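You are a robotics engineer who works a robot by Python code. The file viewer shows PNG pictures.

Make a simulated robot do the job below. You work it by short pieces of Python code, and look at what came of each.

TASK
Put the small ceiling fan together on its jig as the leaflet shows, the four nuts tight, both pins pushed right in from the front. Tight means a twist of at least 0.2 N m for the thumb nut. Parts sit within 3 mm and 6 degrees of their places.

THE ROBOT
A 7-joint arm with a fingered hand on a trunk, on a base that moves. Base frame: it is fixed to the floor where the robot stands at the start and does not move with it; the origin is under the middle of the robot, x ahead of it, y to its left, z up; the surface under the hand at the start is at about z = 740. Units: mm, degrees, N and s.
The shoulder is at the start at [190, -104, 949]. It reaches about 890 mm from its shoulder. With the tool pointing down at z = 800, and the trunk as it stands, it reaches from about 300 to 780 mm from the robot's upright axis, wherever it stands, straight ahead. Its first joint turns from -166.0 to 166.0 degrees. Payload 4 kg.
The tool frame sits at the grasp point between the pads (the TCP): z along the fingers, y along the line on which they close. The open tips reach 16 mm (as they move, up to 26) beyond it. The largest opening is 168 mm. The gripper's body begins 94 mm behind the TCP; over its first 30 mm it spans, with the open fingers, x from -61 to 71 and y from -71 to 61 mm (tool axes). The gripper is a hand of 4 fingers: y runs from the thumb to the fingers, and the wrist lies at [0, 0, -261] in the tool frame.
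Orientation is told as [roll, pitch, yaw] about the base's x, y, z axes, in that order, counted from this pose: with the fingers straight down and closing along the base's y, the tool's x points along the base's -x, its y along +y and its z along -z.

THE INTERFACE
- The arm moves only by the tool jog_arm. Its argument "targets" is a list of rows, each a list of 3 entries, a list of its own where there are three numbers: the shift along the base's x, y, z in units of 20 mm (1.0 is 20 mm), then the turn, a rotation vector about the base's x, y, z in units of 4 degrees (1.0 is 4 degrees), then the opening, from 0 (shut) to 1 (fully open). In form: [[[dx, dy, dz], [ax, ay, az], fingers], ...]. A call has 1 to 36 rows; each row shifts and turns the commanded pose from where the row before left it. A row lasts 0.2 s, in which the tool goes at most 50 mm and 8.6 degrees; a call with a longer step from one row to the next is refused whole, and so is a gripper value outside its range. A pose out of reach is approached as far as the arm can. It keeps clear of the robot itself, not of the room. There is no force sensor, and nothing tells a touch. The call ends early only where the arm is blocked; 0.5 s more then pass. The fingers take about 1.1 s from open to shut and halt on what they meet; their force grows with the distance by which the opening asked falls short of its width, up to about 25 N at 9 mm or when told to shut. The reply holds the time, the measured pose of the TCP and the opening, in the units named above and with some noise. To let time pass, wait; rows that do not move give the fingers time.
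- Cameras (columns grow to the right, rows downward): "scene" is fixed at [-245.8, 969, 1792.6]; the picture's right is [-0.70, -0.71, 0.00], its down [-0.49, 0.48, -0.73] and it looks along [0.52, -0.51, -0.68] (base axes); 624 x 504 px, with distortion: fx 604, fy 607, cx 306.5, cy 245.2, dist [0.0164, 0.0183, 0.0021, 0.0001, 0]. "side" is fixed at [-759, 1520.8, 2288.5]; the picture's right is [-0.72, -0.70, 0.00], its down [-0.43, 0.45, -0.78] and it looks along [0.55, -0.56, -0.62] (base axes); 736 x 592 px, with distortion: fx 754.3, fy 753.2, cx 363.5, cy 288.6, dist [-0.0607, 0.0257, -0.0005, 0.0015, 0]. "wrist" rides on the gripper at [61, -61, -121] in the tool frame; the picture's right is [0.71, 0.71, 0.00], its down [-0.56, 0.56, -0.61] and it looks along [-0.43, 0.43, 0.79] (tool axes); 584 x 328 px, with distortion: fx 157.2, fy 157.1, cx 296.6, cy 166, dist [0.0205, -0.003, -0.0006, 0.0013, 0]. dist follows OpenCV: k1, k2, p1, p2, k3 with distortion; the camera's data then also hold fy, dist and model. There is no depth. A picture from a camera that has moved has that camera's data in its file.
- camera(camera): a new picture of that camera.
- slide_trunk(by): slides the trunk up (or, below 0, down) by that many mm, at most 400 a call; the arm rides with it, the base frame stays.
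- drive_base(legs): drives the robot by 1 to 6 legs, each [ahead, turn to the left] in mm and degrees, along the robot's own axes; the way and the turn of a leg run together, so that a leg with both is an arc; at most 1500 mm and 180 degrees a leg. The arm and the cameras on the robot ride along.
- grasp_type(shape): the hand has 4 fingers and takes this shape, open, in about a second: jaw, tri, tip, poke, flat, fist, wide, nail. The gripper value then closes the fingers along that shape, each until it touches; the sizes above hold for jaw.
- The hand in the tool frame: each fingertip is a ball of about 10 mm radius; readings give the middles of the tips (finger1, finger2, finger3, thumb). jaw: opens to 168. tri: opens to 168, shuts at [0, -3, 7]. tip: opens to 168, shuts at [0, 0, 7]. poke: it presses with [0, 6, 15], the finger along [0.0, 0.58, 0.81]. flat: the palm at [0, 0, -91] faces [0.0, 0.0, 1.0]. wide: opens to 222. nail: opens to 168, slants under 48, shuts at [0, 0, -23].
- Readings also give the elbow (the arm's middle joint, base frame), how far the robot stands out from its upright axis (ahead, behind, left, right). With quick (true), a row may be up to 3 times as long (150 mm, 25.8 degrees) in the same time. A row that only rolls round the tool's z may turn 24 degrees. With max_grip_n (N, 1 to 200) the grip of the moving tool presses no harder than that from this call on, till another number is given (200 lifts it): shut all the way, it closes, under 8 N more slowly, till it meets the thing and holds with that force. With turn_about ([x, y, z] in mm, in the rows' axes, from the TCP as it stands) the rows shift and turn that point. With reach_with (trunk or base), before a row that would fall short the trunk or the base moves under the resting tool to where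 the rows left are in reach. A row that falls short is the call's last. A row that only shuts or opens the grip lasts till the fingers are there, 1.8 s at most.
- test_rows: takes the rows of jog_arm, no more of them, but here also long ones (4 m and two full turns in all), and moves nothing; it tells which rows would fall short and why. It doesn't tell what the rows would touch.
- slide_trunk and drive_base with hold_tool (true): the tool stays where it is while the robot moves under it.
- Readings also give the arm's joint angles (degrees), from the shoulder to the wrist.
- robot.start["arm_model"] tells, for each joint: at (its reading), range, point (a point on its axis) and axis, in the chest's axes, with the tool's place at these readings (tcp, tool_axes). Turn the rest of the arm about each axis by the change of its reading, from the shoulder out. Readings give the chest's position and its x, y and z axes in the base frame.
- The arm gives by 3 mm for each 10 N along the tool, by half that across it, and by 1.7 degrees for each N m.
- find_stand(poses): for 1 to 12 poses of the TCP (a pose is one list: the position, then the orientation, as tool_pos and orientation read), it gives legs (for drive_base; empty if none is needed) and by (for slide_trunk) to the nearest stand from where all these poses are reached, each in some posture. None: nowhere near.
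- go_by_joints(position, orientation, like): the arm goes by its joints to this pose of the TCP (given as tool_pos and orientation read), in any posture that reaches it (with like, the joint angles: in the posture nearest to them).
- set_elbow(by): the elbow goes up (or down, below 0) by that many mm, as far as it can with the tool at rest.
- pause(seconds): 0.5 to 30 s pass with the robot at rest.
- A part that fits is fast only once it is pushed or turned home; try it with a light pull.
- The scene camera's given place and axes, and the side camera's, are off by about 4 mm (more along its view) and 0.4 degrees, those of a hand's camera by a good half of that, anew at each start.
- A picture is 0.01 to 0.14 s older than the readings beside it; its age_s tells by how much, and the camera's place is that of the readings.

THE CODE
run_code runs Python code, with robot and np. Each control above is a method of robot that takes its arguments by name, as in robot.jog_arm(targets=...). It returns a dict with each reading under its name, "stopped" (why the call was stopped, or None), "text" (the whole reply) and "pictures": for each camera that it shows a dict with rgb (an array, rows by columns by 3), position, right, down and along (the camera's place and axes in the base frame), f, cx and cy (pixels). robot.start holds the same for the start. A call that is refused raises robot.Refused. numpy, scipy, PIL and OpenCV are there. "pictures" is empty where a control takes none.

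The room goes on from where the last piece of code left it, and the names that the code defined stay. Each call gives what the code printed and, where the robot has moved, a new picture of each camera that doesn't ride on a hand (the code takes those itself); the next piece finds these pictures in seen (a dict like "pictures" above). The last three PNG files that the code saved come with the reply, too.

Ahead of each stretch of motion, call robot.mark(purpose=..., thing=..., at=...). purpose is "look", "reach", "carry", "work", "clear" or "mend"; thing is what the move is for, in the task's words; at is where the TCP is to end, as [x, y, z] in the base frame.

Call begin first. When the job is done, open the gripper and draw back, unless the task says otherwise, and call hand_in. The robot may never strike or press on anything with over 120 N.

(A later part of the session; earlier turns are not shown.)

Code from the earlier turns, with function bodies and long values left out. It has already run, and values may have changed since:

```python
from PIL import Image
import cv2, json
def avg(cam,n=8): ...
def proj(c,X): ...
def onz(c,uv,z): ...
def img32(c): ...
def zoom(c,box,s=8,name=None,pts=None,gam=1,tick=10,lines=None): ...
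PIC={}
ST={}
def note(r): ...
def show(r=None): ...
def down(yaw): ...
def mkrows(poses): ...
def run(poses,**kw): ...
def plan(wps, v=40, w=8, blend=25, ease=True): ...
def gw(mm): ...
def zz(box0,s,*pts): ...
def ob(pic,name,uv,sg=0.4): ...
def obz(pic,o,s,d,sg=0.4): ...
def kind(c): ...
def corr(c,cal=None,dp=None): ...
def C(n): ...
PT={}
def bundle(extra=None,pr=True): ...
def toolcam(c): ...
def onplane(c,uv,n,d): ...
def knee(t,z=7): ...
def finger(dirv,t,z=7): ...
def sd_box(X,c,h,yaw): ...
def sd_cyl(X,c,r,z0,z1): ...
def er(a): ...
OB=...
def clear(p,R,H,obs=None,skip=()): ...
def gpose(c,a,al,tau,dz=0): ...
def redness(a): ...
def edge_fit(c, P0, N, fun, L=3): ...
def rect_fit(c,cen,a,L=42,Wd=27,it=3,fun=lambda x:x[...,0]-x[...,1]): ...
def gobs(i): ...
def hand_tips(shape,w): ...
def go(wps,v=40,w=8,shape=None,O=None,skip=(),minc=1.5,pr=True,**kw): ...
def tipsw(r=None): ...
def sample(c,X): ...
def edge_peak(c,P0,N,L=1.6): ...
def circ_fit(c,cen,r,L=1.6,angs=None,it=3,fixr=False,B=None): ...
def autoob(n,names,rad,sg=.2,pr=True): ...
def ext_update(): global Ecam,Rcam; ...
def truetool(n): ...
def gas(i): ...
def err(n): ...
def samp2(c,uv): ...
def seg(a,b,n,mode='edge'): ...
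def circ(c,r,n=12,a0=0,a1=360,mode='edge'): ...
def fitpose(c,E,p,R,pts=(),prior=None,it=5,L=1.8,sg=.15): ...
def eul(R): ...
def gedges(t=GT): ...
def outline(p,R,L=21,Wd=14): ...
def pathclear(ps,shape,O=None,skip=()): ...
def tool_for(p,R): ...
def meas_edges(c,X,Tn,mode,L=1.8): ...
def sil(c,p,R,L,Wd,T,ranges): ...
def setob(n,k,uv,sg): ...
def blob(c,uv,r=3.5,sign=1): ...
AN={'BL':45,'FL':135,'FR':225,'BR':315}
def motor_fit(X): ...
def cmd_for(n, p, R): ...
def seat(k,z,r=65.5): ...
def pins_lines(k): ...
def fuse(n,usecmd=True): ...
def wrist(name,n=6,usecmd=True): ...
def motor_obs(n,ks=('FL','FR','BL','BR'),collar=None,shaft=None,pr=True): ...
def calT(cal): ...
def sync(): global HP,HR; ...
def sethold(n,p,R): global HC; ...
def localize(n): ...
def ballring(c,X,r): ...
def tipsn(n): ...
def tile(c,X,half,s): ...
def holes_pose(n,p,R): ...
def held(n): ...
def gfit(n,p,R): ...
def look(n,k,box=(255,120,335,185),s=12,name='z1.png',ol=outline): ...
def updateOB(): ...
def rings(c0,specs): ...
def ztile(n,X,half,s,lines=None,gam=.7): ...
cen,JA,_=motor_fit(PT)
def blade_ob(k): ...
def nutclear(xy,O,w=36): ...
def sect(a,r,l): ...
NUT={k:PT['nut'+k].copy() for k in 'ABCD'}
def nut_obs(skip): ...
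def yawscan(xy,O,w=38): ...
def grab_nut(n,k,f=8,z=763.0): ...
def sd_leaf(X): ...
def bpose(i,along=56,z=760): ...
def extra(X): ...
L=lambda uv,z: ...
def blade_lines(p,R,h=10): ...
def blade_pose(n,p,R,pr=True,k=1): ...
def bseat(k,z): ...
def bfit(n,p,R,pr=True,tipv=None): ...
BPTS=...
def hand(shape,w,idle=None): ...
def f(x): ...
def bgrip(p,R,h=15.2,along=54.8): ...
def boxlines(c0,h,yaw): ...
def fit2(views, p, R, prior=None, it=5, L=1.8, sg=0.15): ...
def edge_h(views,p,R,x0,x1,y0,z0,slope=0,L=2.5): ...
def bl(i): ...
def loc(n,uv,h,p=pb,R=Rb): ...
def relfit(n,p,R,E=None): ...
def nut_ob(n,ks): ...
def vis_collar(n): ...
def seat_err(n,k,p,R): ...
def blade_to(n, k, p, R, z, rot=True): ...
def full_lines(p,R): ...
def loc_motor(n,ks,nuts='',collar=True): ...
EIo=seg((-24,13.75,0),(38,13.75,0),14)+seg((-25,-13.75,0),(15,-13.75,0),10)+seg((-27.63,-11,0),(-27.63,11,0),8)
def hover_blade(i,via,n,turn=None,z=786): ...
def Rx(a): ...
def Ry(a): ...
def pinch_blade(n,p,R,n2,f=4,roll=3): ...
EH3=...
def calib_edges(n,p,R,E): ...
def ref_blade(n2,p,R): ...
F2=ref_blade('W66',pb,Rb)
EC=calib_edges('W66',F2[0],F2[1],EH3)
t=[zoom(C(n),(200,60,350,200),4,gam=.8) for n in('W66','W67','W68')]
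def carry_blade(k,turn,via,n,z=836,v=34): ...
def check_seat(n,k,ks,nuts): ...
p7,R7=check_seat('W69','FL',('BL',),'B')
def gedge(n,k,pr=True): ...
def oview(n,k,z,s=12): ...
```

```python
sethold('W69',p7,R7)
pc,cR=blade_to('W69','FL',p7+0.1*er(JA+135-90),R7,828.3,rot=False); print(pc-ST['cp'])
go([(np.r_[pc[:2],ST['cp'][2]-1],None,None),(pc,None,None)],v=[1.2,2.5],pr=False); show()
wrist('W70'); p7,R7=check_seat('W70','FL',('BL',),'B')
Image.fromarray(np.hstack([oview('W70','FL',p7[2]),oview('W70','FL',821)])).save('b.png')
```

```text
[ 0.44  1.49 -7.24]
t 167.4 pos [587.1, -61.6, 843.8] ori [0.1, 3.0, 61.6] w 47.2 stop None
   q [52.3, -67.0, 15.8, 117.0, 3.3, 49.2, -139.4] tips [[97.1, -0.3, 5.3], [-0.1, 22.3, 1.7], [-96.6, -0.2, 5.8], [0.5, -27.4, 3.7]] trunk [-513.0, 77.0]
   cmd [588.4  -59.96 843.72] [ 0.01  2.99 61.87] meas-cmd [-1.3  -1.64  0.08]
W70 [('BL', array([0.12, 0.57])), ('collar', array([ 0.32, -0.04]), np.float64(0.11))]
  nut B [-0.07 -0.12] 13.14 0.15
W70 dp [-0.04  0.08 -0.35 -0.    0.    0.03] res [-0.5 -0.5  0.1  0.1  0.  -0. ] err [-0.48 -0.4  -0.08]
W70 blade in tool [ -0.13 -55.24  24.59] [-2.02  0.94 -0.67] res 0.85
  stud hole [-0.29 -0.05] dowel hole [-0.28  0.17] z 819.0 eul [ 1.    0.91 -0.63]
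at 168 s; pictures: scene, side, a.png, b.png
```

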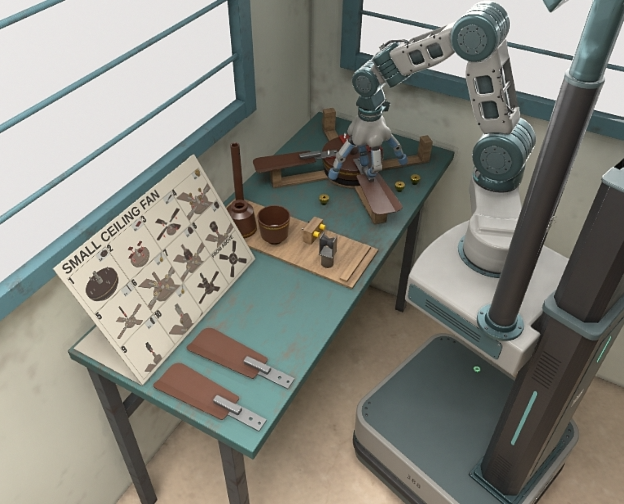

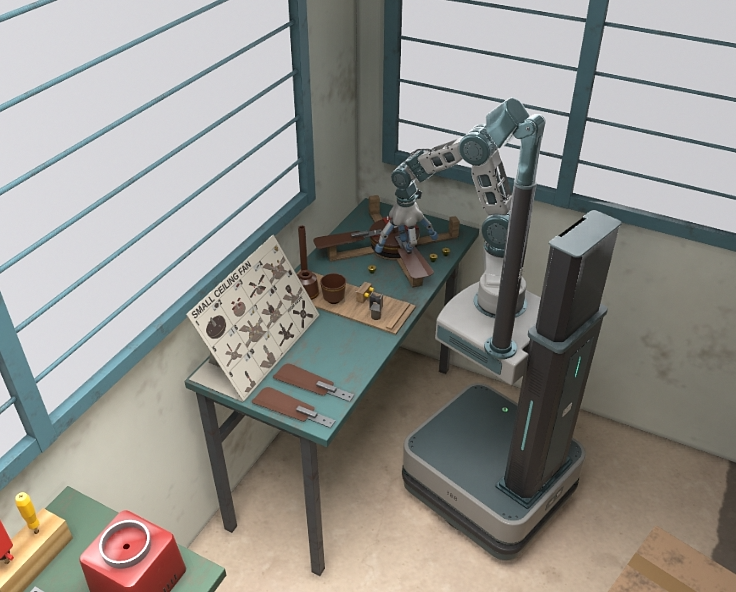

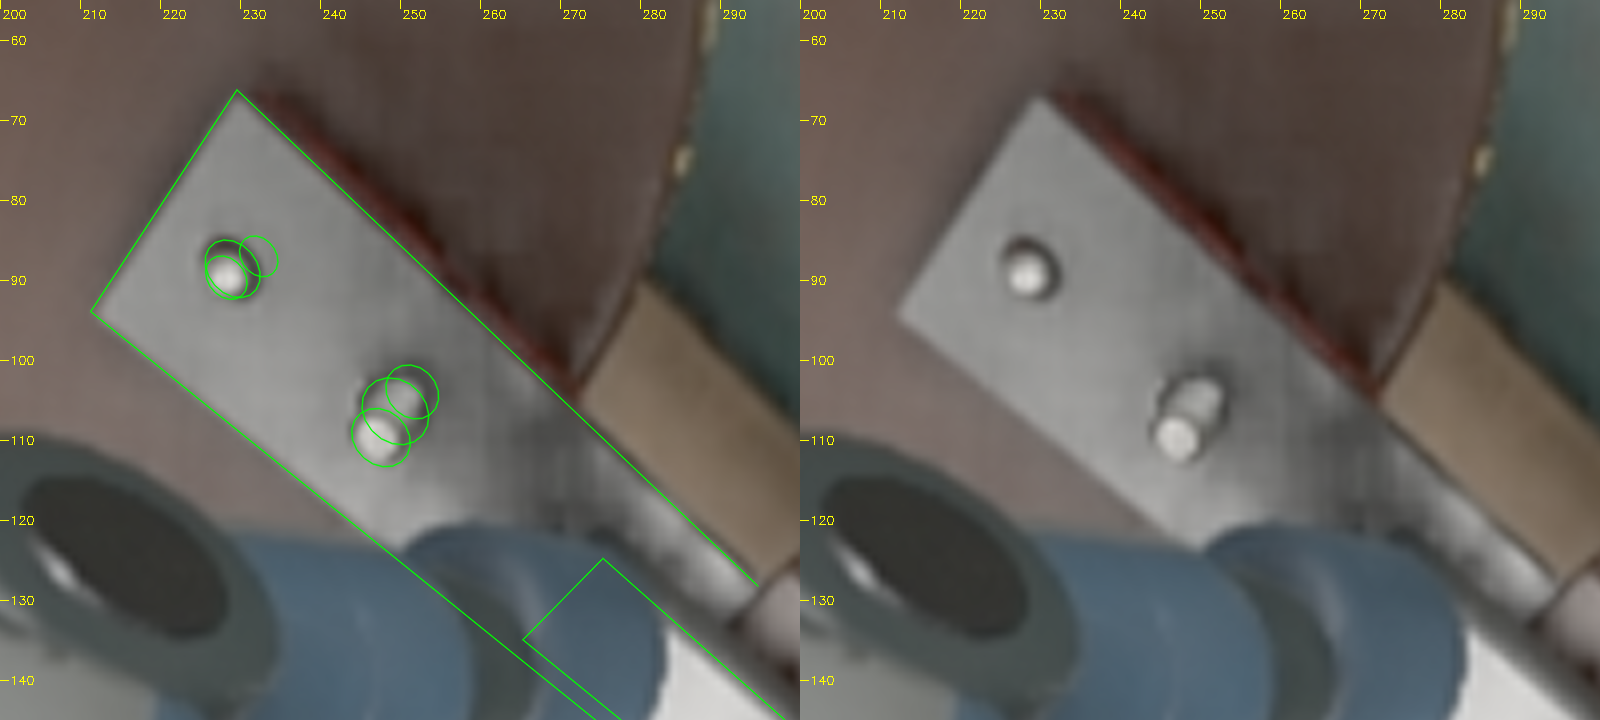

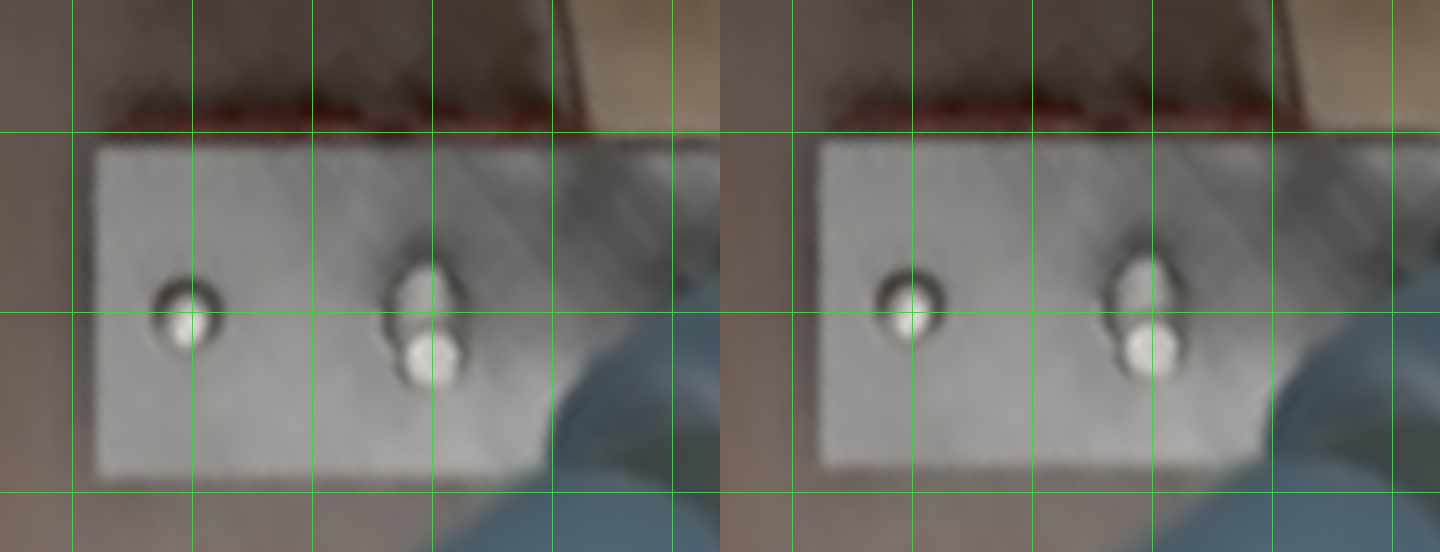

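```python
ST['obj']=None; ST['held']=None
robot.mark(purpose='work',thing='blade',at=[float(x) for x in ST['cp']+[0,0,-3]])
go([(ST['cp']+[0,0,-3.5],None,None)],v=2,pr=False); show()
wrist('W71'); loc_motor('W71',('BL','FL'),'B'); c=C('W71'); ps,Rs=bseat('FL',817.5)
EIr=seg((-24,13.75,0),(30,13.75,0),12)+seg((-25,-13.75,0),(3,-13.75,0),8)+seg((-27.63,-11,0),(-27.63,11,0),8)
p8,R8,rs,sd=fit2([(c,EIr,1)],ps,Rs,L=2.5,prior=lambda pp,RR:np.r_[(pp-ps)[:2]/.4,eul(Rs.T@RR)[:2]/1]); seat_err('W71','FL',p8,R8)
PIC['S19']=avg('scene',10); cs=C('S19'); b3=(335,140,420,225)
Image.fromarray(np.hstack([zoom(cs,b3,10,gam=.8),zoom(cs,b3,10,lines=full_lines(ps,Rs),gam=.8)])).save('a.png')
Image.fromarray(np.hstack([oview('W71','FL',817.5),oview('W62','BL',817.5)])).save('b.png')
```

```text
t 168.4 pos [588.9, -61.1, 844.3] ori [-0.3, 2.9, 61.6] w 38.9 stop None
   q [52.3, -67.0, 15.9, 116.9, 3.4, 48.9, -139.5] tips [[124.6, 0.2, -12.2], [0.4, 26.5, 6.1], [-123.2, 0.1, -13.1], [-0.3, -26.5, 5.5]] trunk [-513.0, 77.0]
   cmd [588.4  -59.96 840.22] [ 0.01  2.99 61.87] meas-cmd [ 0.5  -1.14  4.08]
W71 [('BL', array([-0.45, -0.6 ])), ('FL', array([-0.9 , -0.58])), ('collar', array([ 0.7 , -0.68]), np.float64(0.15))]
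  nut B [ 0.58 -0.71] 13.08 0.17
W71 dp [-0.5   0.54 -0.29 -0.01 -0.01  0.01] res [-0.8 -0.3  0.2 -0.3  0.1  0.3  0.1  0.1] err [ 0.58 -0.92  3.12]
  stud hole [-0.41  0.01] dowel hole [-0.41 -0.01] z 818.5 eul [0.45 0.01 0.05]
at 168 s; pictures: scene, side, a.png, b.png
```

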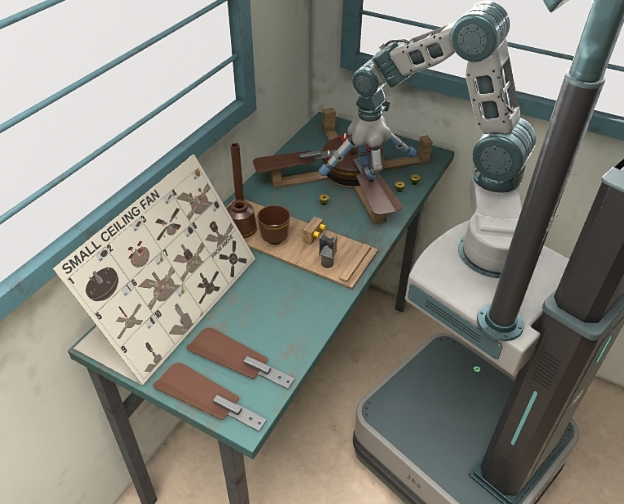

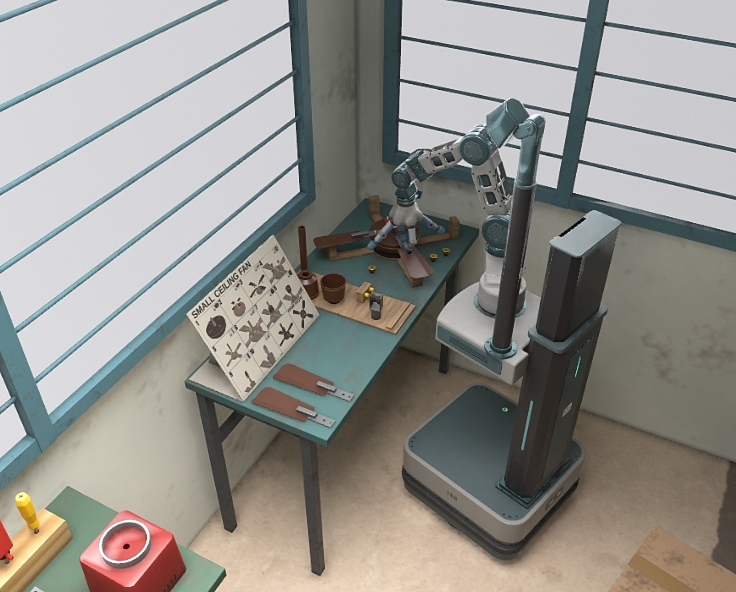

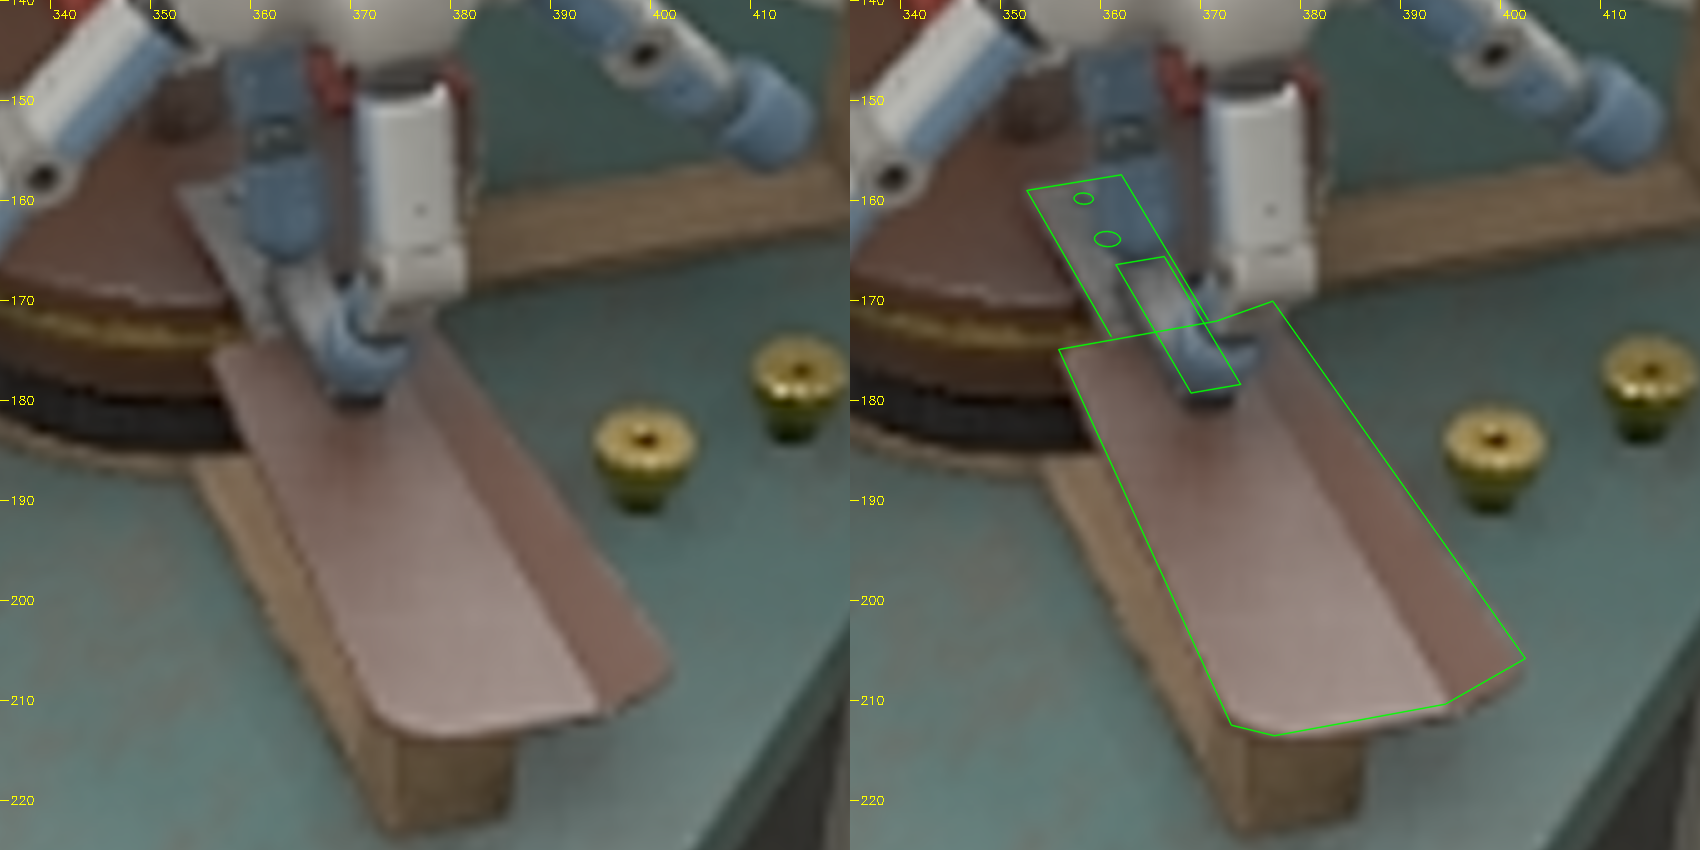

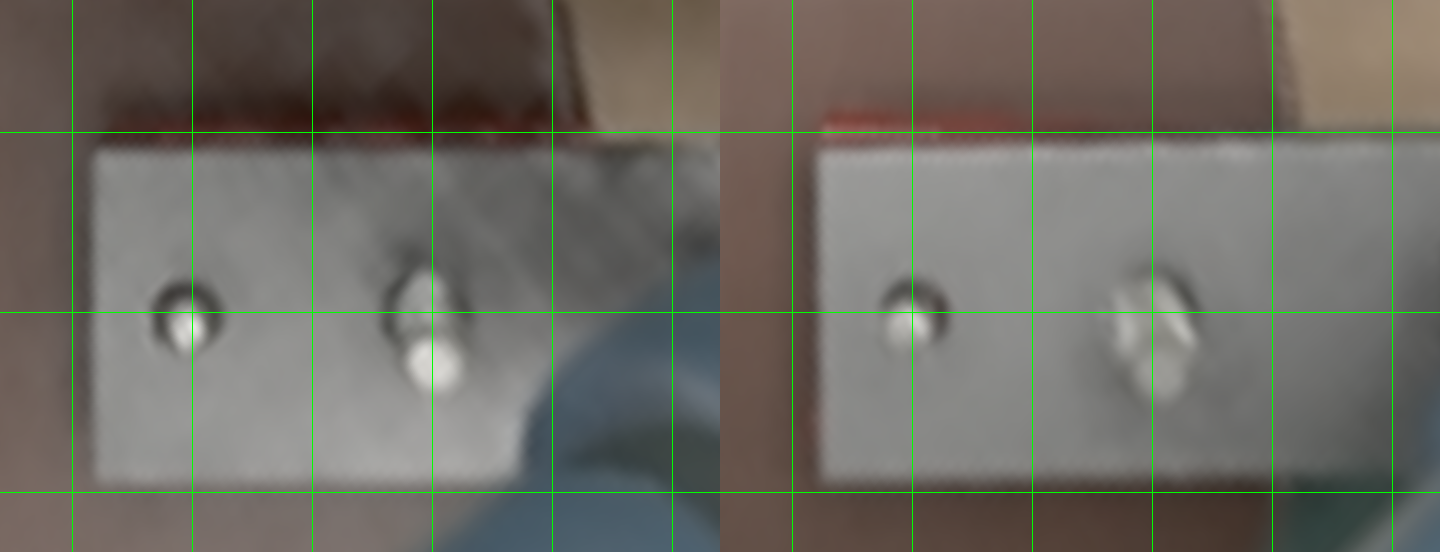

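```python
OB['bladeFL']=blade_ob('FL')
p0=ST['cp'].copy()
def hover_blade(i,via,n,turn,z=786):
    pb,Rb=bl(i); pg,Rg=bgrip(pb,Rb,h=14.4); Rg=Rb@Rx(3)@down(-90)
    robot.mark(purpose='reach',thing='blade',at=[float(x) for x in pg])
    wps=via+[(np.r_[pg[:2]+(via[-1][0][:2]-pg[:2])*.12,z+40],turn,gw(70)),(np.r_[pg[:2],z],Rg,None)]
    go(wps,v=[20]+[44]*(len(wps)-2)+[22],w=8.3,shape='tipa',minc=-3); show(); wrist(n)
    c=C(n); p,R,rs,sd=fit2([(c,EIo+circ((-20,0,0),3.08,12)+seg((30,-7,10),(80,-7,10),10),1)],pb,Rb,L=3.5,prior=lambda pp,RR:np.r_[(pp[2]-745.9)/.02,eul(RR)[:2]/.02]); print('blade',p,eul(R),rs,'err',err(n))
    zoom(c,(190,50,400,240),5,lines=blade_lines(p,R),gam=.7,name='a.png'); return p,R
pb,Rb=hover_blade(3,[(p0+[-5,10,36],None,gw(45)),(np.array([450,300,885.]),-85,gw(70))],'W72',-48)
```

```text
clearance (np.float64(0.1), 'bladeFL', 0)
t 173.3 pos [365.1, 526.2, 784.4] ori [0.1, 2.8, -73.2] w 68.2 stop None
   q [-20.3, -63.2, 44.9, 82.6, -1.5, 49.9, 68.0] tips [[124.6, 0.2, -12.2], [0.3, 44.7, 7.2], [-123.2, 0.1, -13.1], [-0.2, -43.9, 6.6]] trunk [-513.0, 77.0]
   cmd [365.02 527.23 786.  ] [  0.     3.   -73.41] meas-cmd [ 0.08 -1.03 -1.6 ]
t 173.3 pos [365.1, 526.2, 784.4] ori [0.1, 2.8, -73.2] w 68.2 stop None
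   q [-20.3, -63.2, 44.9, 82.6, -1.5, 49.9, 68.0] tips [[124.6, 0.2, -12.2], [0.3, 44.7, 7.2], [-123.2, 0.1, -13.1], [-0.2, -43.9, 6.6]] trunk [-513.0, 77.0]
   cmd [365.02 527.23 786.  ] [  0.     3.   -73.41] meas-cmd [ 0.08 -1.03 -1.6 ]
blade [312.34 510.24 745.9 ] [-0.  -0.  16.6] 0.4511313735978419 err [ 0.05 -0.35 -0.68]
at 173 s; pictures: scene, side, a.png
```

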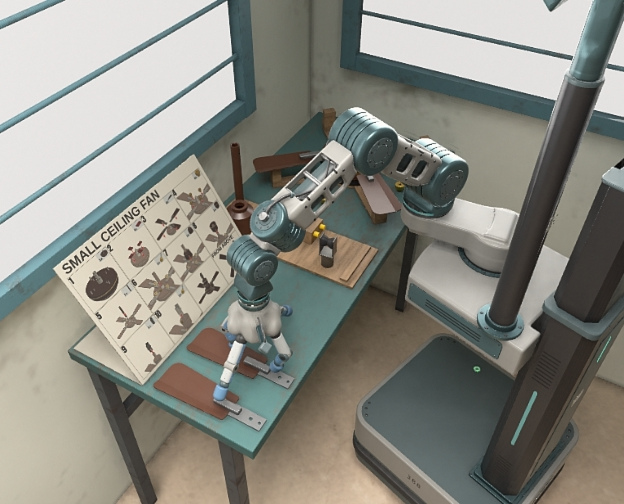

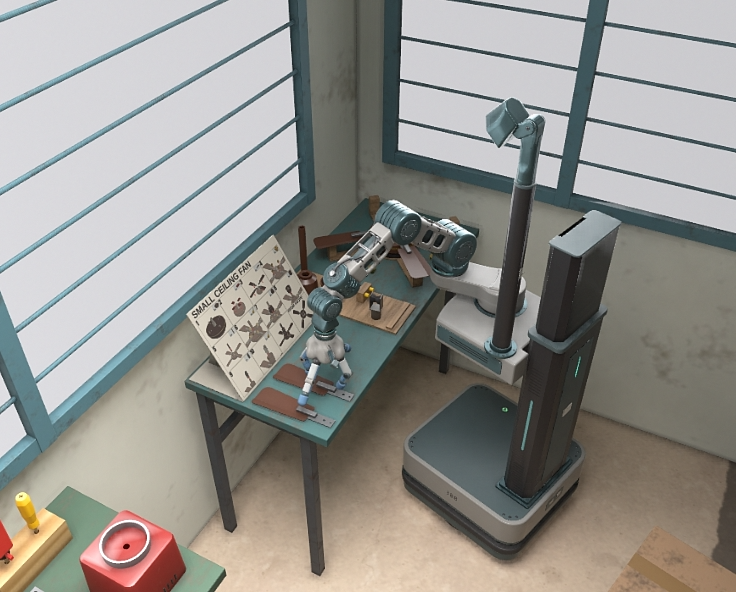

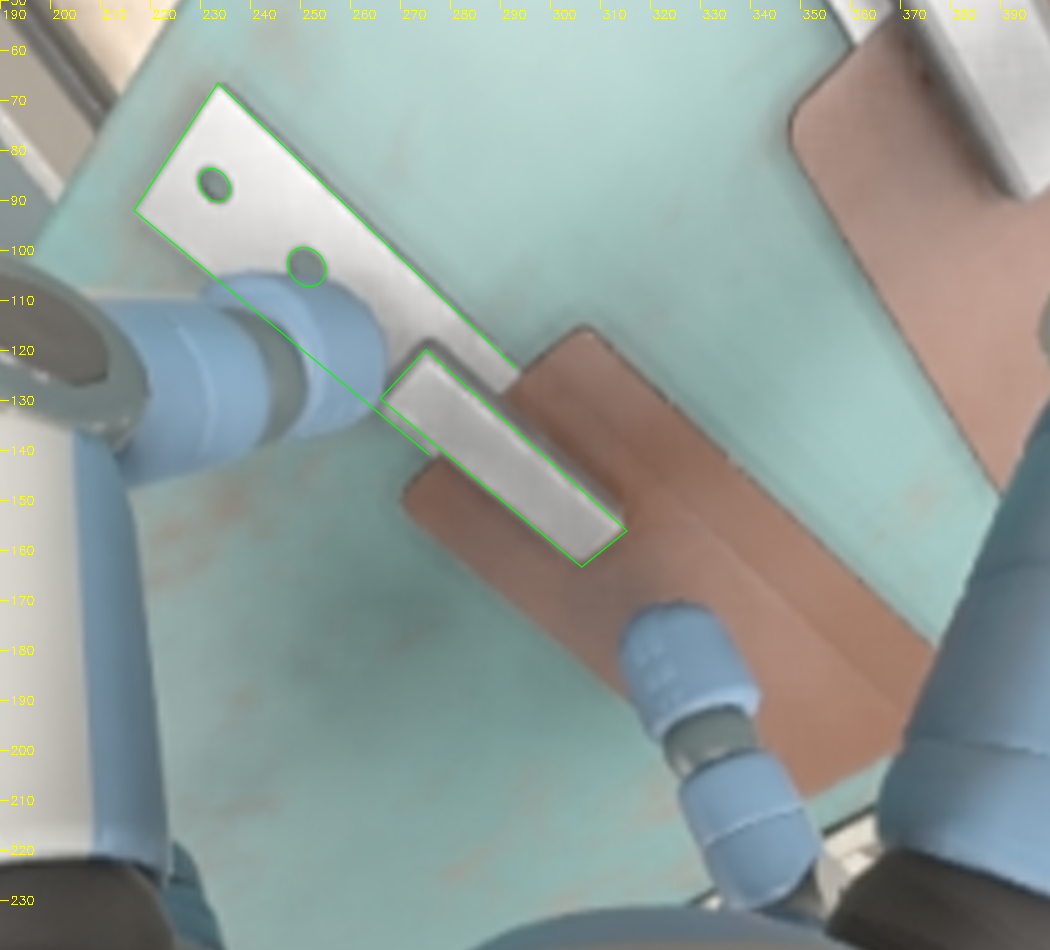

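```python
def pinch_blade(n,p,R,n2,f=7,roll=3):
    Rg=R@Ry(.4)@Rx(roll)@down(-90); pg=p+R@[54.5,0.3,6.4]-Rg@[0,0,7]
    pc,_=cmd_for(n,pg,Rg); cR=Rg; print(pc)
    go([(pc+[0,0,6],cR,None),(pc,None,None)],v=[11,3],pr=False); show()
    run([(pc,cR,gw(40))],max_grip_n=f); note(robot.pause(seconds=1.3)); show(); ST['held']=58
    return ref_blade(n2,p,R)
def carry_wps(k,turn,via,p0,z=835,over=40):
    tp,tR=tool_for(*bseat(k,z))
    pts=[p0+[0,0,30]+np.r_[(np.array(via[0])-p0)[:2]*.06,0]]+[np.array(x,float) for x in via]+[tp+[0,0,over]+np.r_[(np.array(via[-1])-tp)[:2]*.12,0]]
    d=np.array([np.linalg.norm(pts[i+1]-pts[i]) for i in range(len(pts)-1)]); fr=d/d.sum()
    wps=[(pts[0],None,None)]+[(pts[i+1],float(turn*fr[i]),None) for i in range(len(d))]+[(tp,tR,None)]
    return wps,[20]+[48.5]*len(d)+[20]
sv_=dict(ST); ST['obj']=BPTS; ST['held']=58; ST['cp']=ST['cp']+[0,0,-14]
viaBR=[(450,370,885),(760,-90,905)]
wps,vv=carry_wps('BR',-45,viaBR,ST['cp']); P=plan(wps,v=vv,w=8.4); print(len(P),[clear(p,R,hand('tipc',58),skip=('table',))[0] for p,R,g in P])
ST.update(sv_); print(robot.test_rows(targets=mkrows(P[1:]))['text'][:300])
```

```text
22 [(np.float64(23.4), 'leaflet'), (np.float64(31.6), 'leaflet'), (np.float64(34.3), 'leaflet'), (np.float64(36.1), 'leaflet'), (np.float64(38.1), 'leaflet'), (np.float64(40.1), 'leaflet'), (np.float64(28.0), 'leaflet'), (np.float64(16.3), 'leaflet'), (np.float64(32.6), 'cupL'), (np.float64(35.1), 'cupL'), (np.float64(40.6), 'shackle'), (np.float64(52.1), 'bladeBL'), (np.float64(47.2), 'bladeBL'), (np.float64(49.5), 'bladeBL'), (np.float64(36.1), 'shaft'), (np.float64(7.8), 'shaft'), (np.float64(28.2), 'shaft'), (np.float64(18.3), 'shaft'), (np.float64(8.3), 'shaft'), (np.float64(26.6), 'shaft'), (np.float64(12.3), 'stud3'), (np.float64(2.5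), 'stud3')]
every row is in reach
fingertips at the last pose, as now bent (base frame): [[868.0, -73.0, 867.0], [850.0, -203.0, 844.0], [752.0, -292.0, 859.0], [772.0, -162.0, 842.0]]
at 173 s; pictures: scene, side
```

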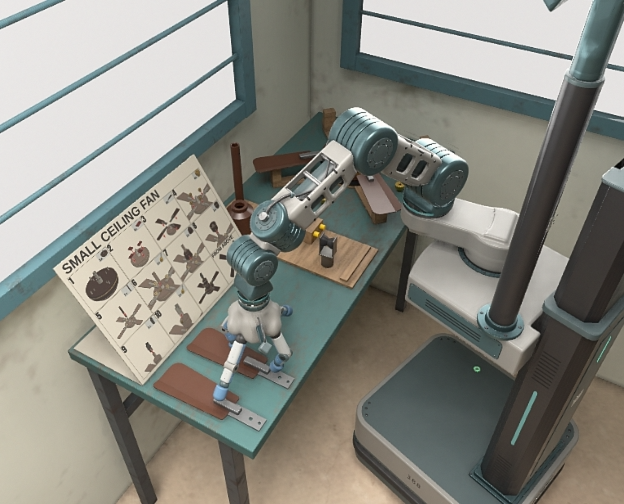

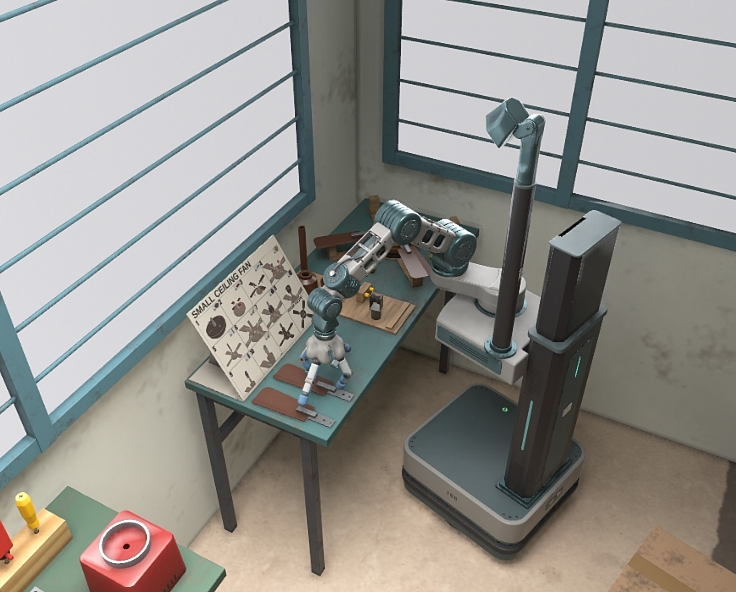

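```python
def fine(wps,vv,shape,w,skip=('table',)):
    P=plan(wps,v=np.array(vv)/5,w=8.4/5); cl=[clear(p,R,hand(shape,w),skip=skip)[0] for p,R,g in P]; o={}
    for v_,k in cl: o[k]=min(o.get(k,99),float(v_))
    return o
sv_=dict(ST); ST['obj']=BPTS; ST['held']=58; ST['cp']=ST['cp']+[0,0,-14]
viaBR=[(438,360,885),(735,-30,922)]
wps,vv=carry_wps('BR',-45,viaBR,ST['cp'],over=58); print(len(plan(wps,v=vv,w=8.4)),fine(wps,vv,'tipc',58)); ST.update(sv_)
F3=pinch_blade('W72',pb,Rb,'W73')
EC=calib_edges('W73',F3[0],F3[1],EH3); sethold('W73',F3[0],F3[1])
robot.mark(purpose='carry',thing='blade',at=[float(x) for x in tool_for(*bseat('BR',820))[0]])
run([(ST['cp']+[0,0,z],ST['cR'],ST['g']) for z in(3,7,12)]); show()
wrist('W74',3); p7,R7=relfit('W74',*held('W74'),EC)
t=[zoom(C(n),(200,60,350,200),4,gam=.8) for n in('W73','W74')]; Image.fromarray(np.hstack(t)).save('a.png')
```

```text
23 {'leaflet': 20.2, 'shackle': 31.7, 'cupL': 38.0, 'rod': 50.0, 'bladeBL': 60.7, 'shaft': 18.2, 'stud3': 2.5}
[364.59 526.11 759.98]
t 174.5 pos [364.7, 525.1, 762.2] ori [-0.5, 3.0, -73.4] w 68.4 stop None
   q [-20.2, -62.9, 47.6, 82.9, -2.4, 46.8, 68.1] tips [[124.6, 0.2, -12.2], [0.3, 44.7, 7.2], [-123.2, 0.1, -13.1], [-0.2, -43.9, 6.6]] trunk [-513.0, 77.0]
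   cmd [364.59 526.11 759.98] [ -0.4    3.   -73.42] meas-cmd [ 0.11 -1.01  2.22]
t 176.6 pos [364.5, 525.5, 761.9] ori [-0.2, 3.2, -73.3] w 57.9 stop None
   q [-20.1, -63.0, 47.6, 83.1, -2.3, 46.5, 68.2] tips [[100.1, 0.0, 4.0], [0.0, 37.9, 6.9], [-101.4, 0.4, 4.5], [-0.2, -37.1, 6.3]] trunk [-513.0, 77.0]
   cmd [364.59 526.11 759.98] [ -0.4    3.   -73.42] meas-cmd [-0.09 -0.61  1.92]
flat fit [312.82 511.28 745.9 ] [-0.   -0.   16.49] 0.27524268229406146 in tool [  0.01 -54.12  15.19] err [ 0.39 -0.09  0.83] tips [[92.06 -0.15  7.83]
 [17.07 -0.64  8.79]]
W73 blade in tool [ -0.03 -54.07  15.24] [-3.07  0.63 -0.72] res 0.27
free fit [312.88 511.26 745.85] [ 0.09  0.94 16.01]
t 177.6 pos [365.3, 526.2, 771.2] ori [-0.6, 3.0, -73.3] w 57.5 stop None
   q [-20.2, -62.7, 46.3, 83.1, -2.6, 48.1, 68.2] tips [[97.6, 0.4, 4.8], [0.0, 37.9, 6.9], [-99.4, 0.2, 4.9], [-0.2, -37.1, 6.3]] trunk [-513.0, 77.0]
   cmd [364.59 526.11 771.98] [ -0.4    3.   -73.42] meas-cmd [ 0.71  0.09 -0.78]
W74 blade in tool [  0.17 -53.79  14.6 ] [-2.23  0.35 -0.08] res 0.26
at 178 s; pictures: scene, side, a.png
```

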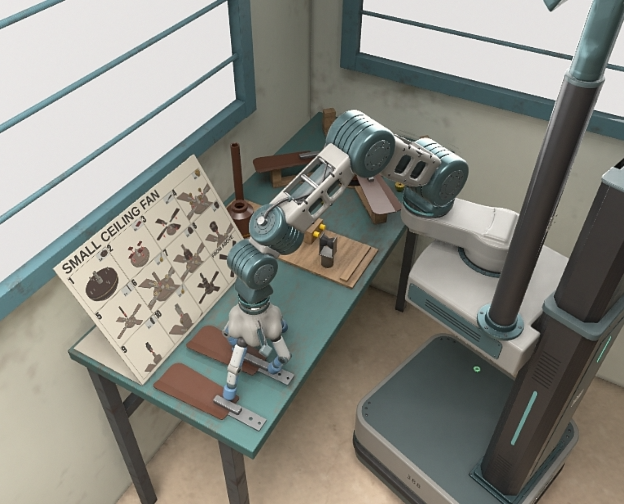

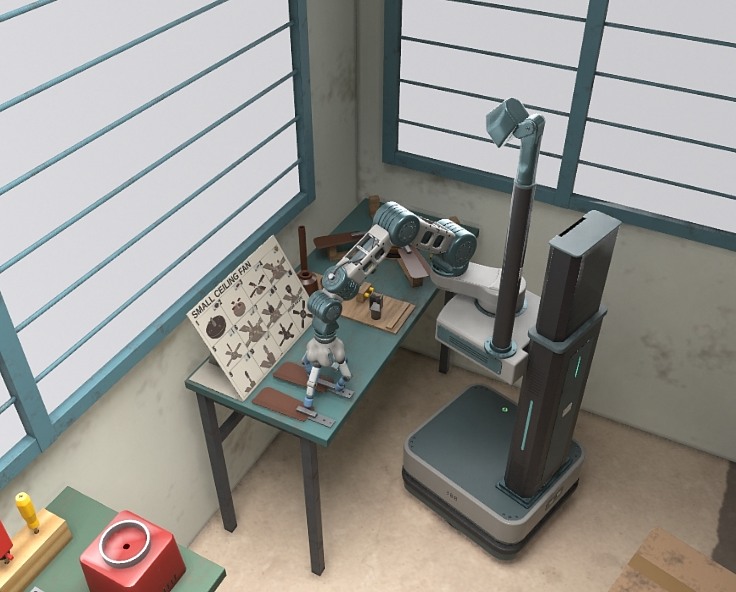

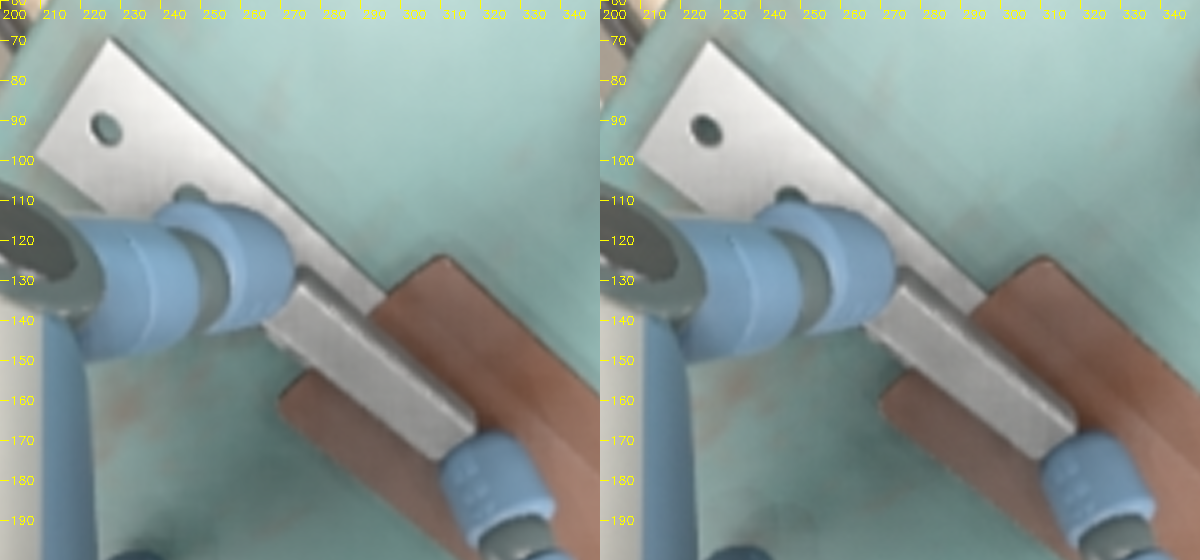

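```python
ST['obj']=BPTS
wps,vv=carry_wps('BR',-45,viaBR,ST['cp'],z=836,over=58); wps[-1]=(wps[-1][0]+[0,1.1,0],)+wps[-1][1:]
go(wps,v=vv,w=8.4,shape='tipc',skip=('table',)); show(); wrist('W75')
p7,R7=check_seat('W75','BR',('FR',),'D')
Image.fromarray(np.hstack([oview('W75','BR',p7[2]),oview('W75','BR',813.3)])).save('b.png')
zoom(C('W75'),(0,0,450,240),3,lines=[np.array([PT['collar']+13.05*er(a) for a in range(0,361,10)])],pts=[PT['d'+k] for k in AN]+[PT['n'+k] for k in NUT],gam=.7,name='c.png');
```

```text
clearance (np.float64(3.5), 'stud3', 66)
t 182.7 pos [808.2, -180.8, 850.8] ori [-0.2, 2.9, -118.4] w 43.2 stop None
   q [31.0, -17.4, 51.6, 56.0, -9.0, 71.7, 23.3] tips [[120.1, -0.2, -8.9], [-0.2, 27.6, 5.1], [-121.9, 0.5, -10.5], [0.4, -29.4, 5.5]] trunk [-513.0, 77.0]
   cmd [ 809.8  -181.09  850.91] [  -0.28    3.16 -118.16] meas-cmd [-1.6   0.29 -0.11]
t 182.7 pos [808.2, -180.8, 850.8] ori [-0.2, 2.9, -118.4] w 43.2 stop None
   q [31.0, -17.4, 51.6, 56.0, -9.0, 71.7, 23.3] tips [[120.1, -0.2, -8.9], [-0.2, 27.6, 5.1], [-121.9, 0.5, -10.5], [0.4, -29.4, 5.5]] trunk [-513.0, 77.0]
   cmd [ 809.8  -181.09  850.91] [  -0.28    3.16 -118.16] meas-cmd [-1.6   0.29 -0.11]
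W75 [('FR', array([ 0.54, -1.19])), ('collar', array([0.29, 0.64]), np.float64(0.21))]
  nut D [-0.84  1.3 ] 13.38 0.27
W75 dp [ 0.11 -0.5   0.67  0.03 -0.01 -0.01] res [-0.2  0.2  0.1 -0.   0.5  0.1] err [-0.41 -0.69  0.49]
W75 blade in tool [ -1.16 -53.85  15.09] [ 5.83  4.49 -1.29] res 1.38
  stud hole [-0.27 -0.93] dowel hole [-0.2  -0.58] z 836.5 eul [ 8.75  4.78 -1.  ]
at 183 s; pictures: scene, side, a.png, b.png, c.png
```

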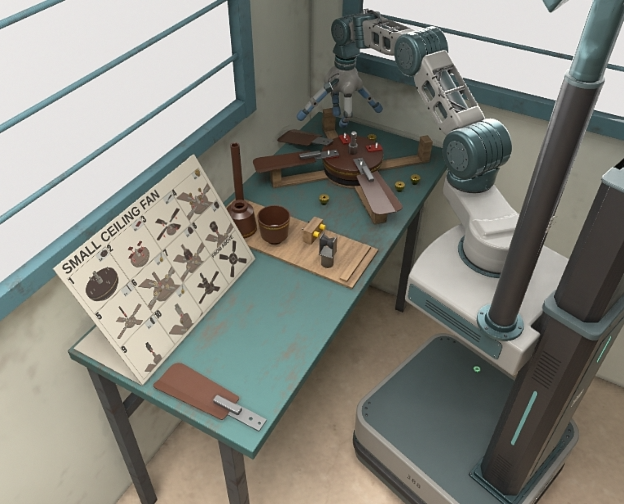

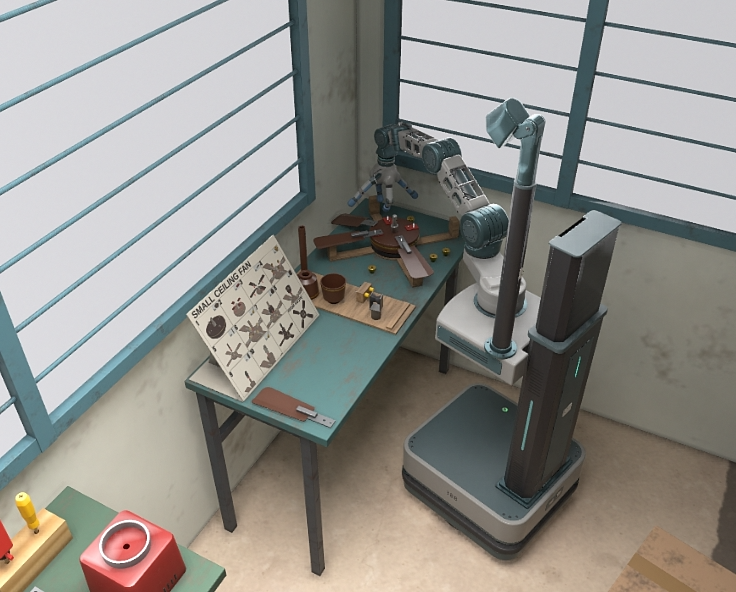

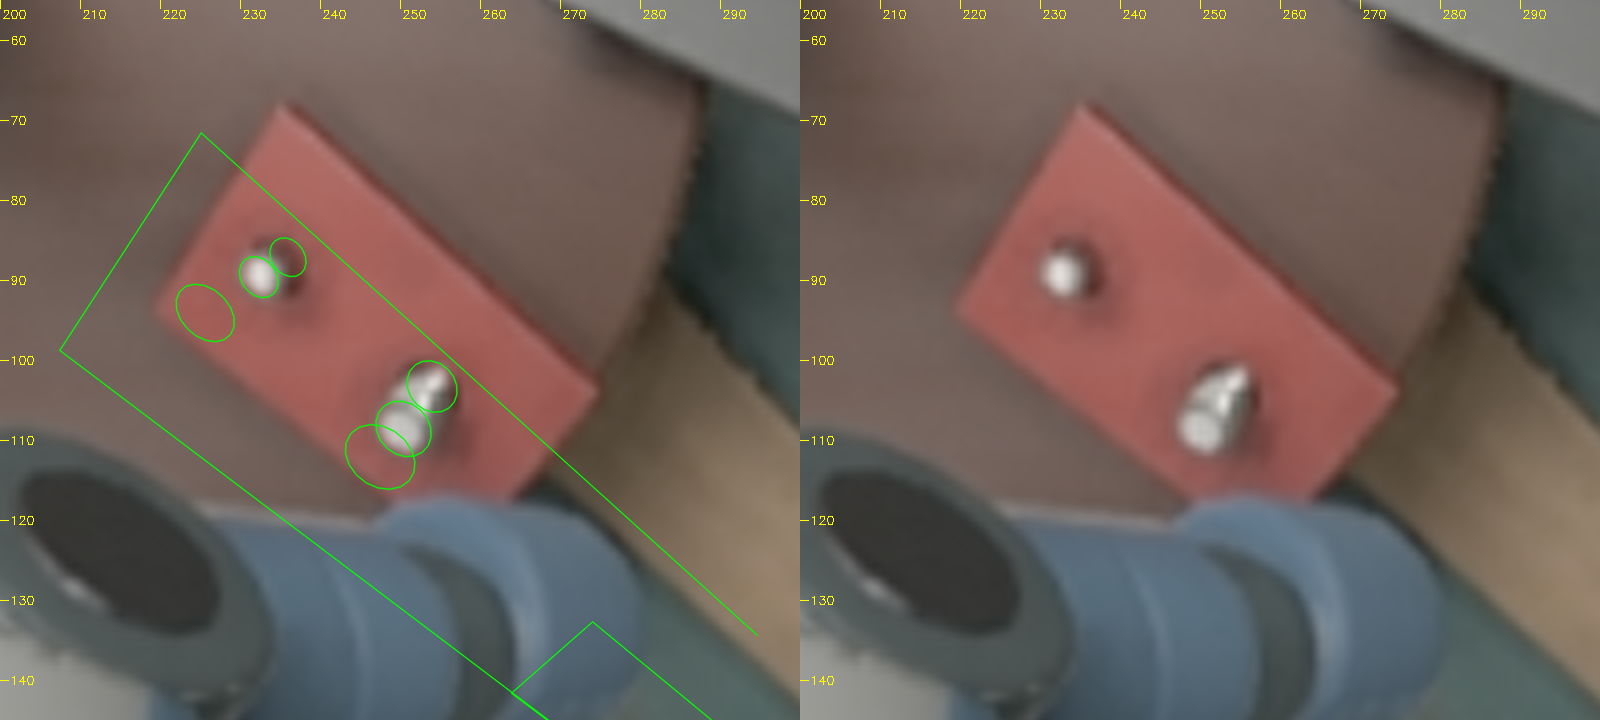

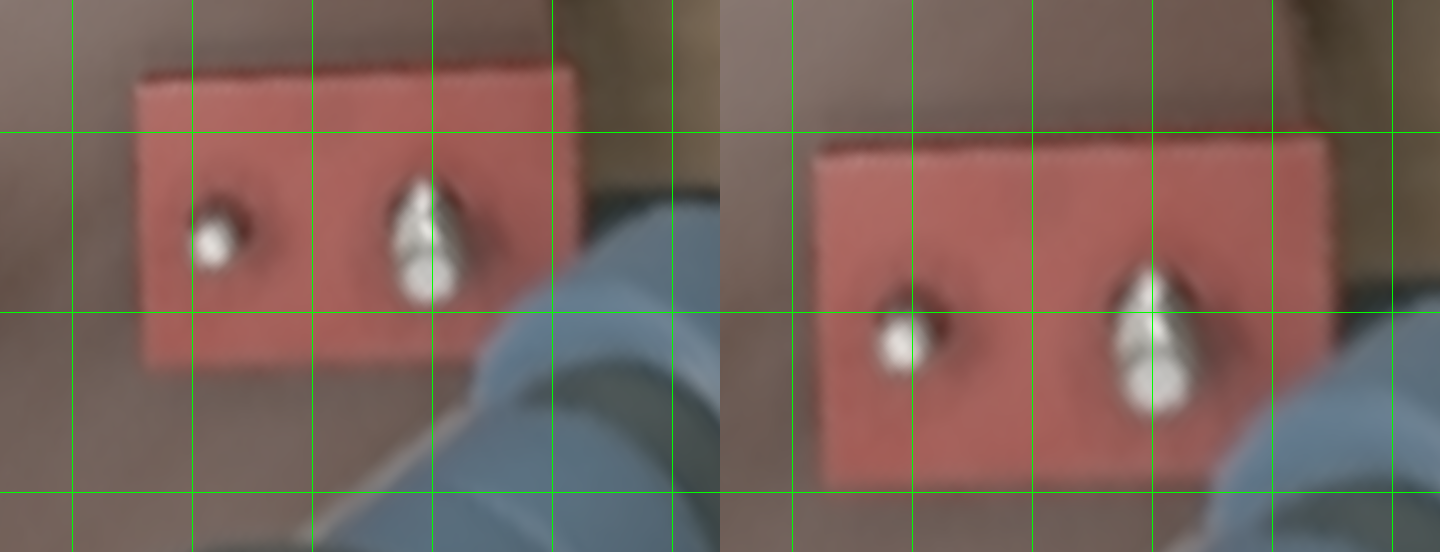

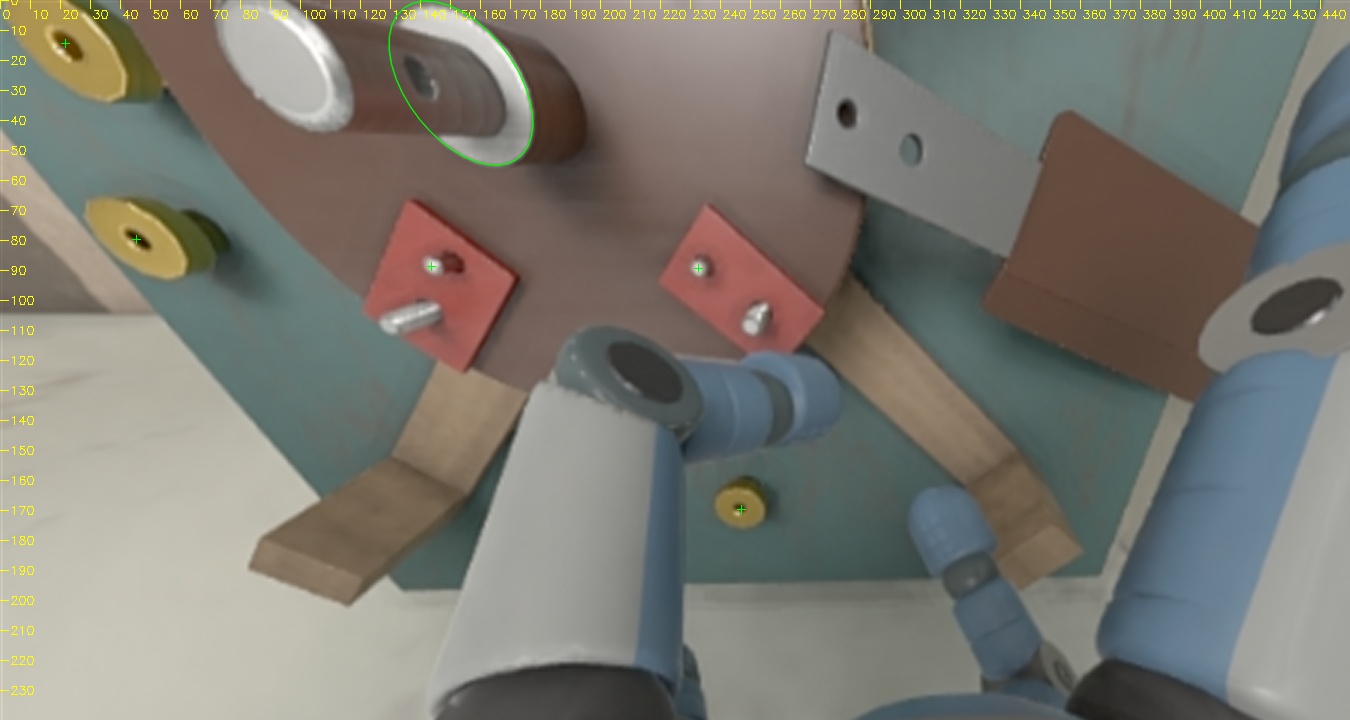

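```python
ST['obj']=None; ST['held']=None
PIC['S20']=avg('scene',12); PIC['D20']=avg('side',12)
zoom(C('S20'),(240,85,400,200),9,gam=.7,name='a.png'); zoom(C('D20'),(305,180,425,270),11,gam=.7,name='b.png'); zoom(C('W75'),(240,0,584,220),4,gam=.7,name='c.png');
```

```text
at 183 s; pictures: a.png, b.png, c.png
```

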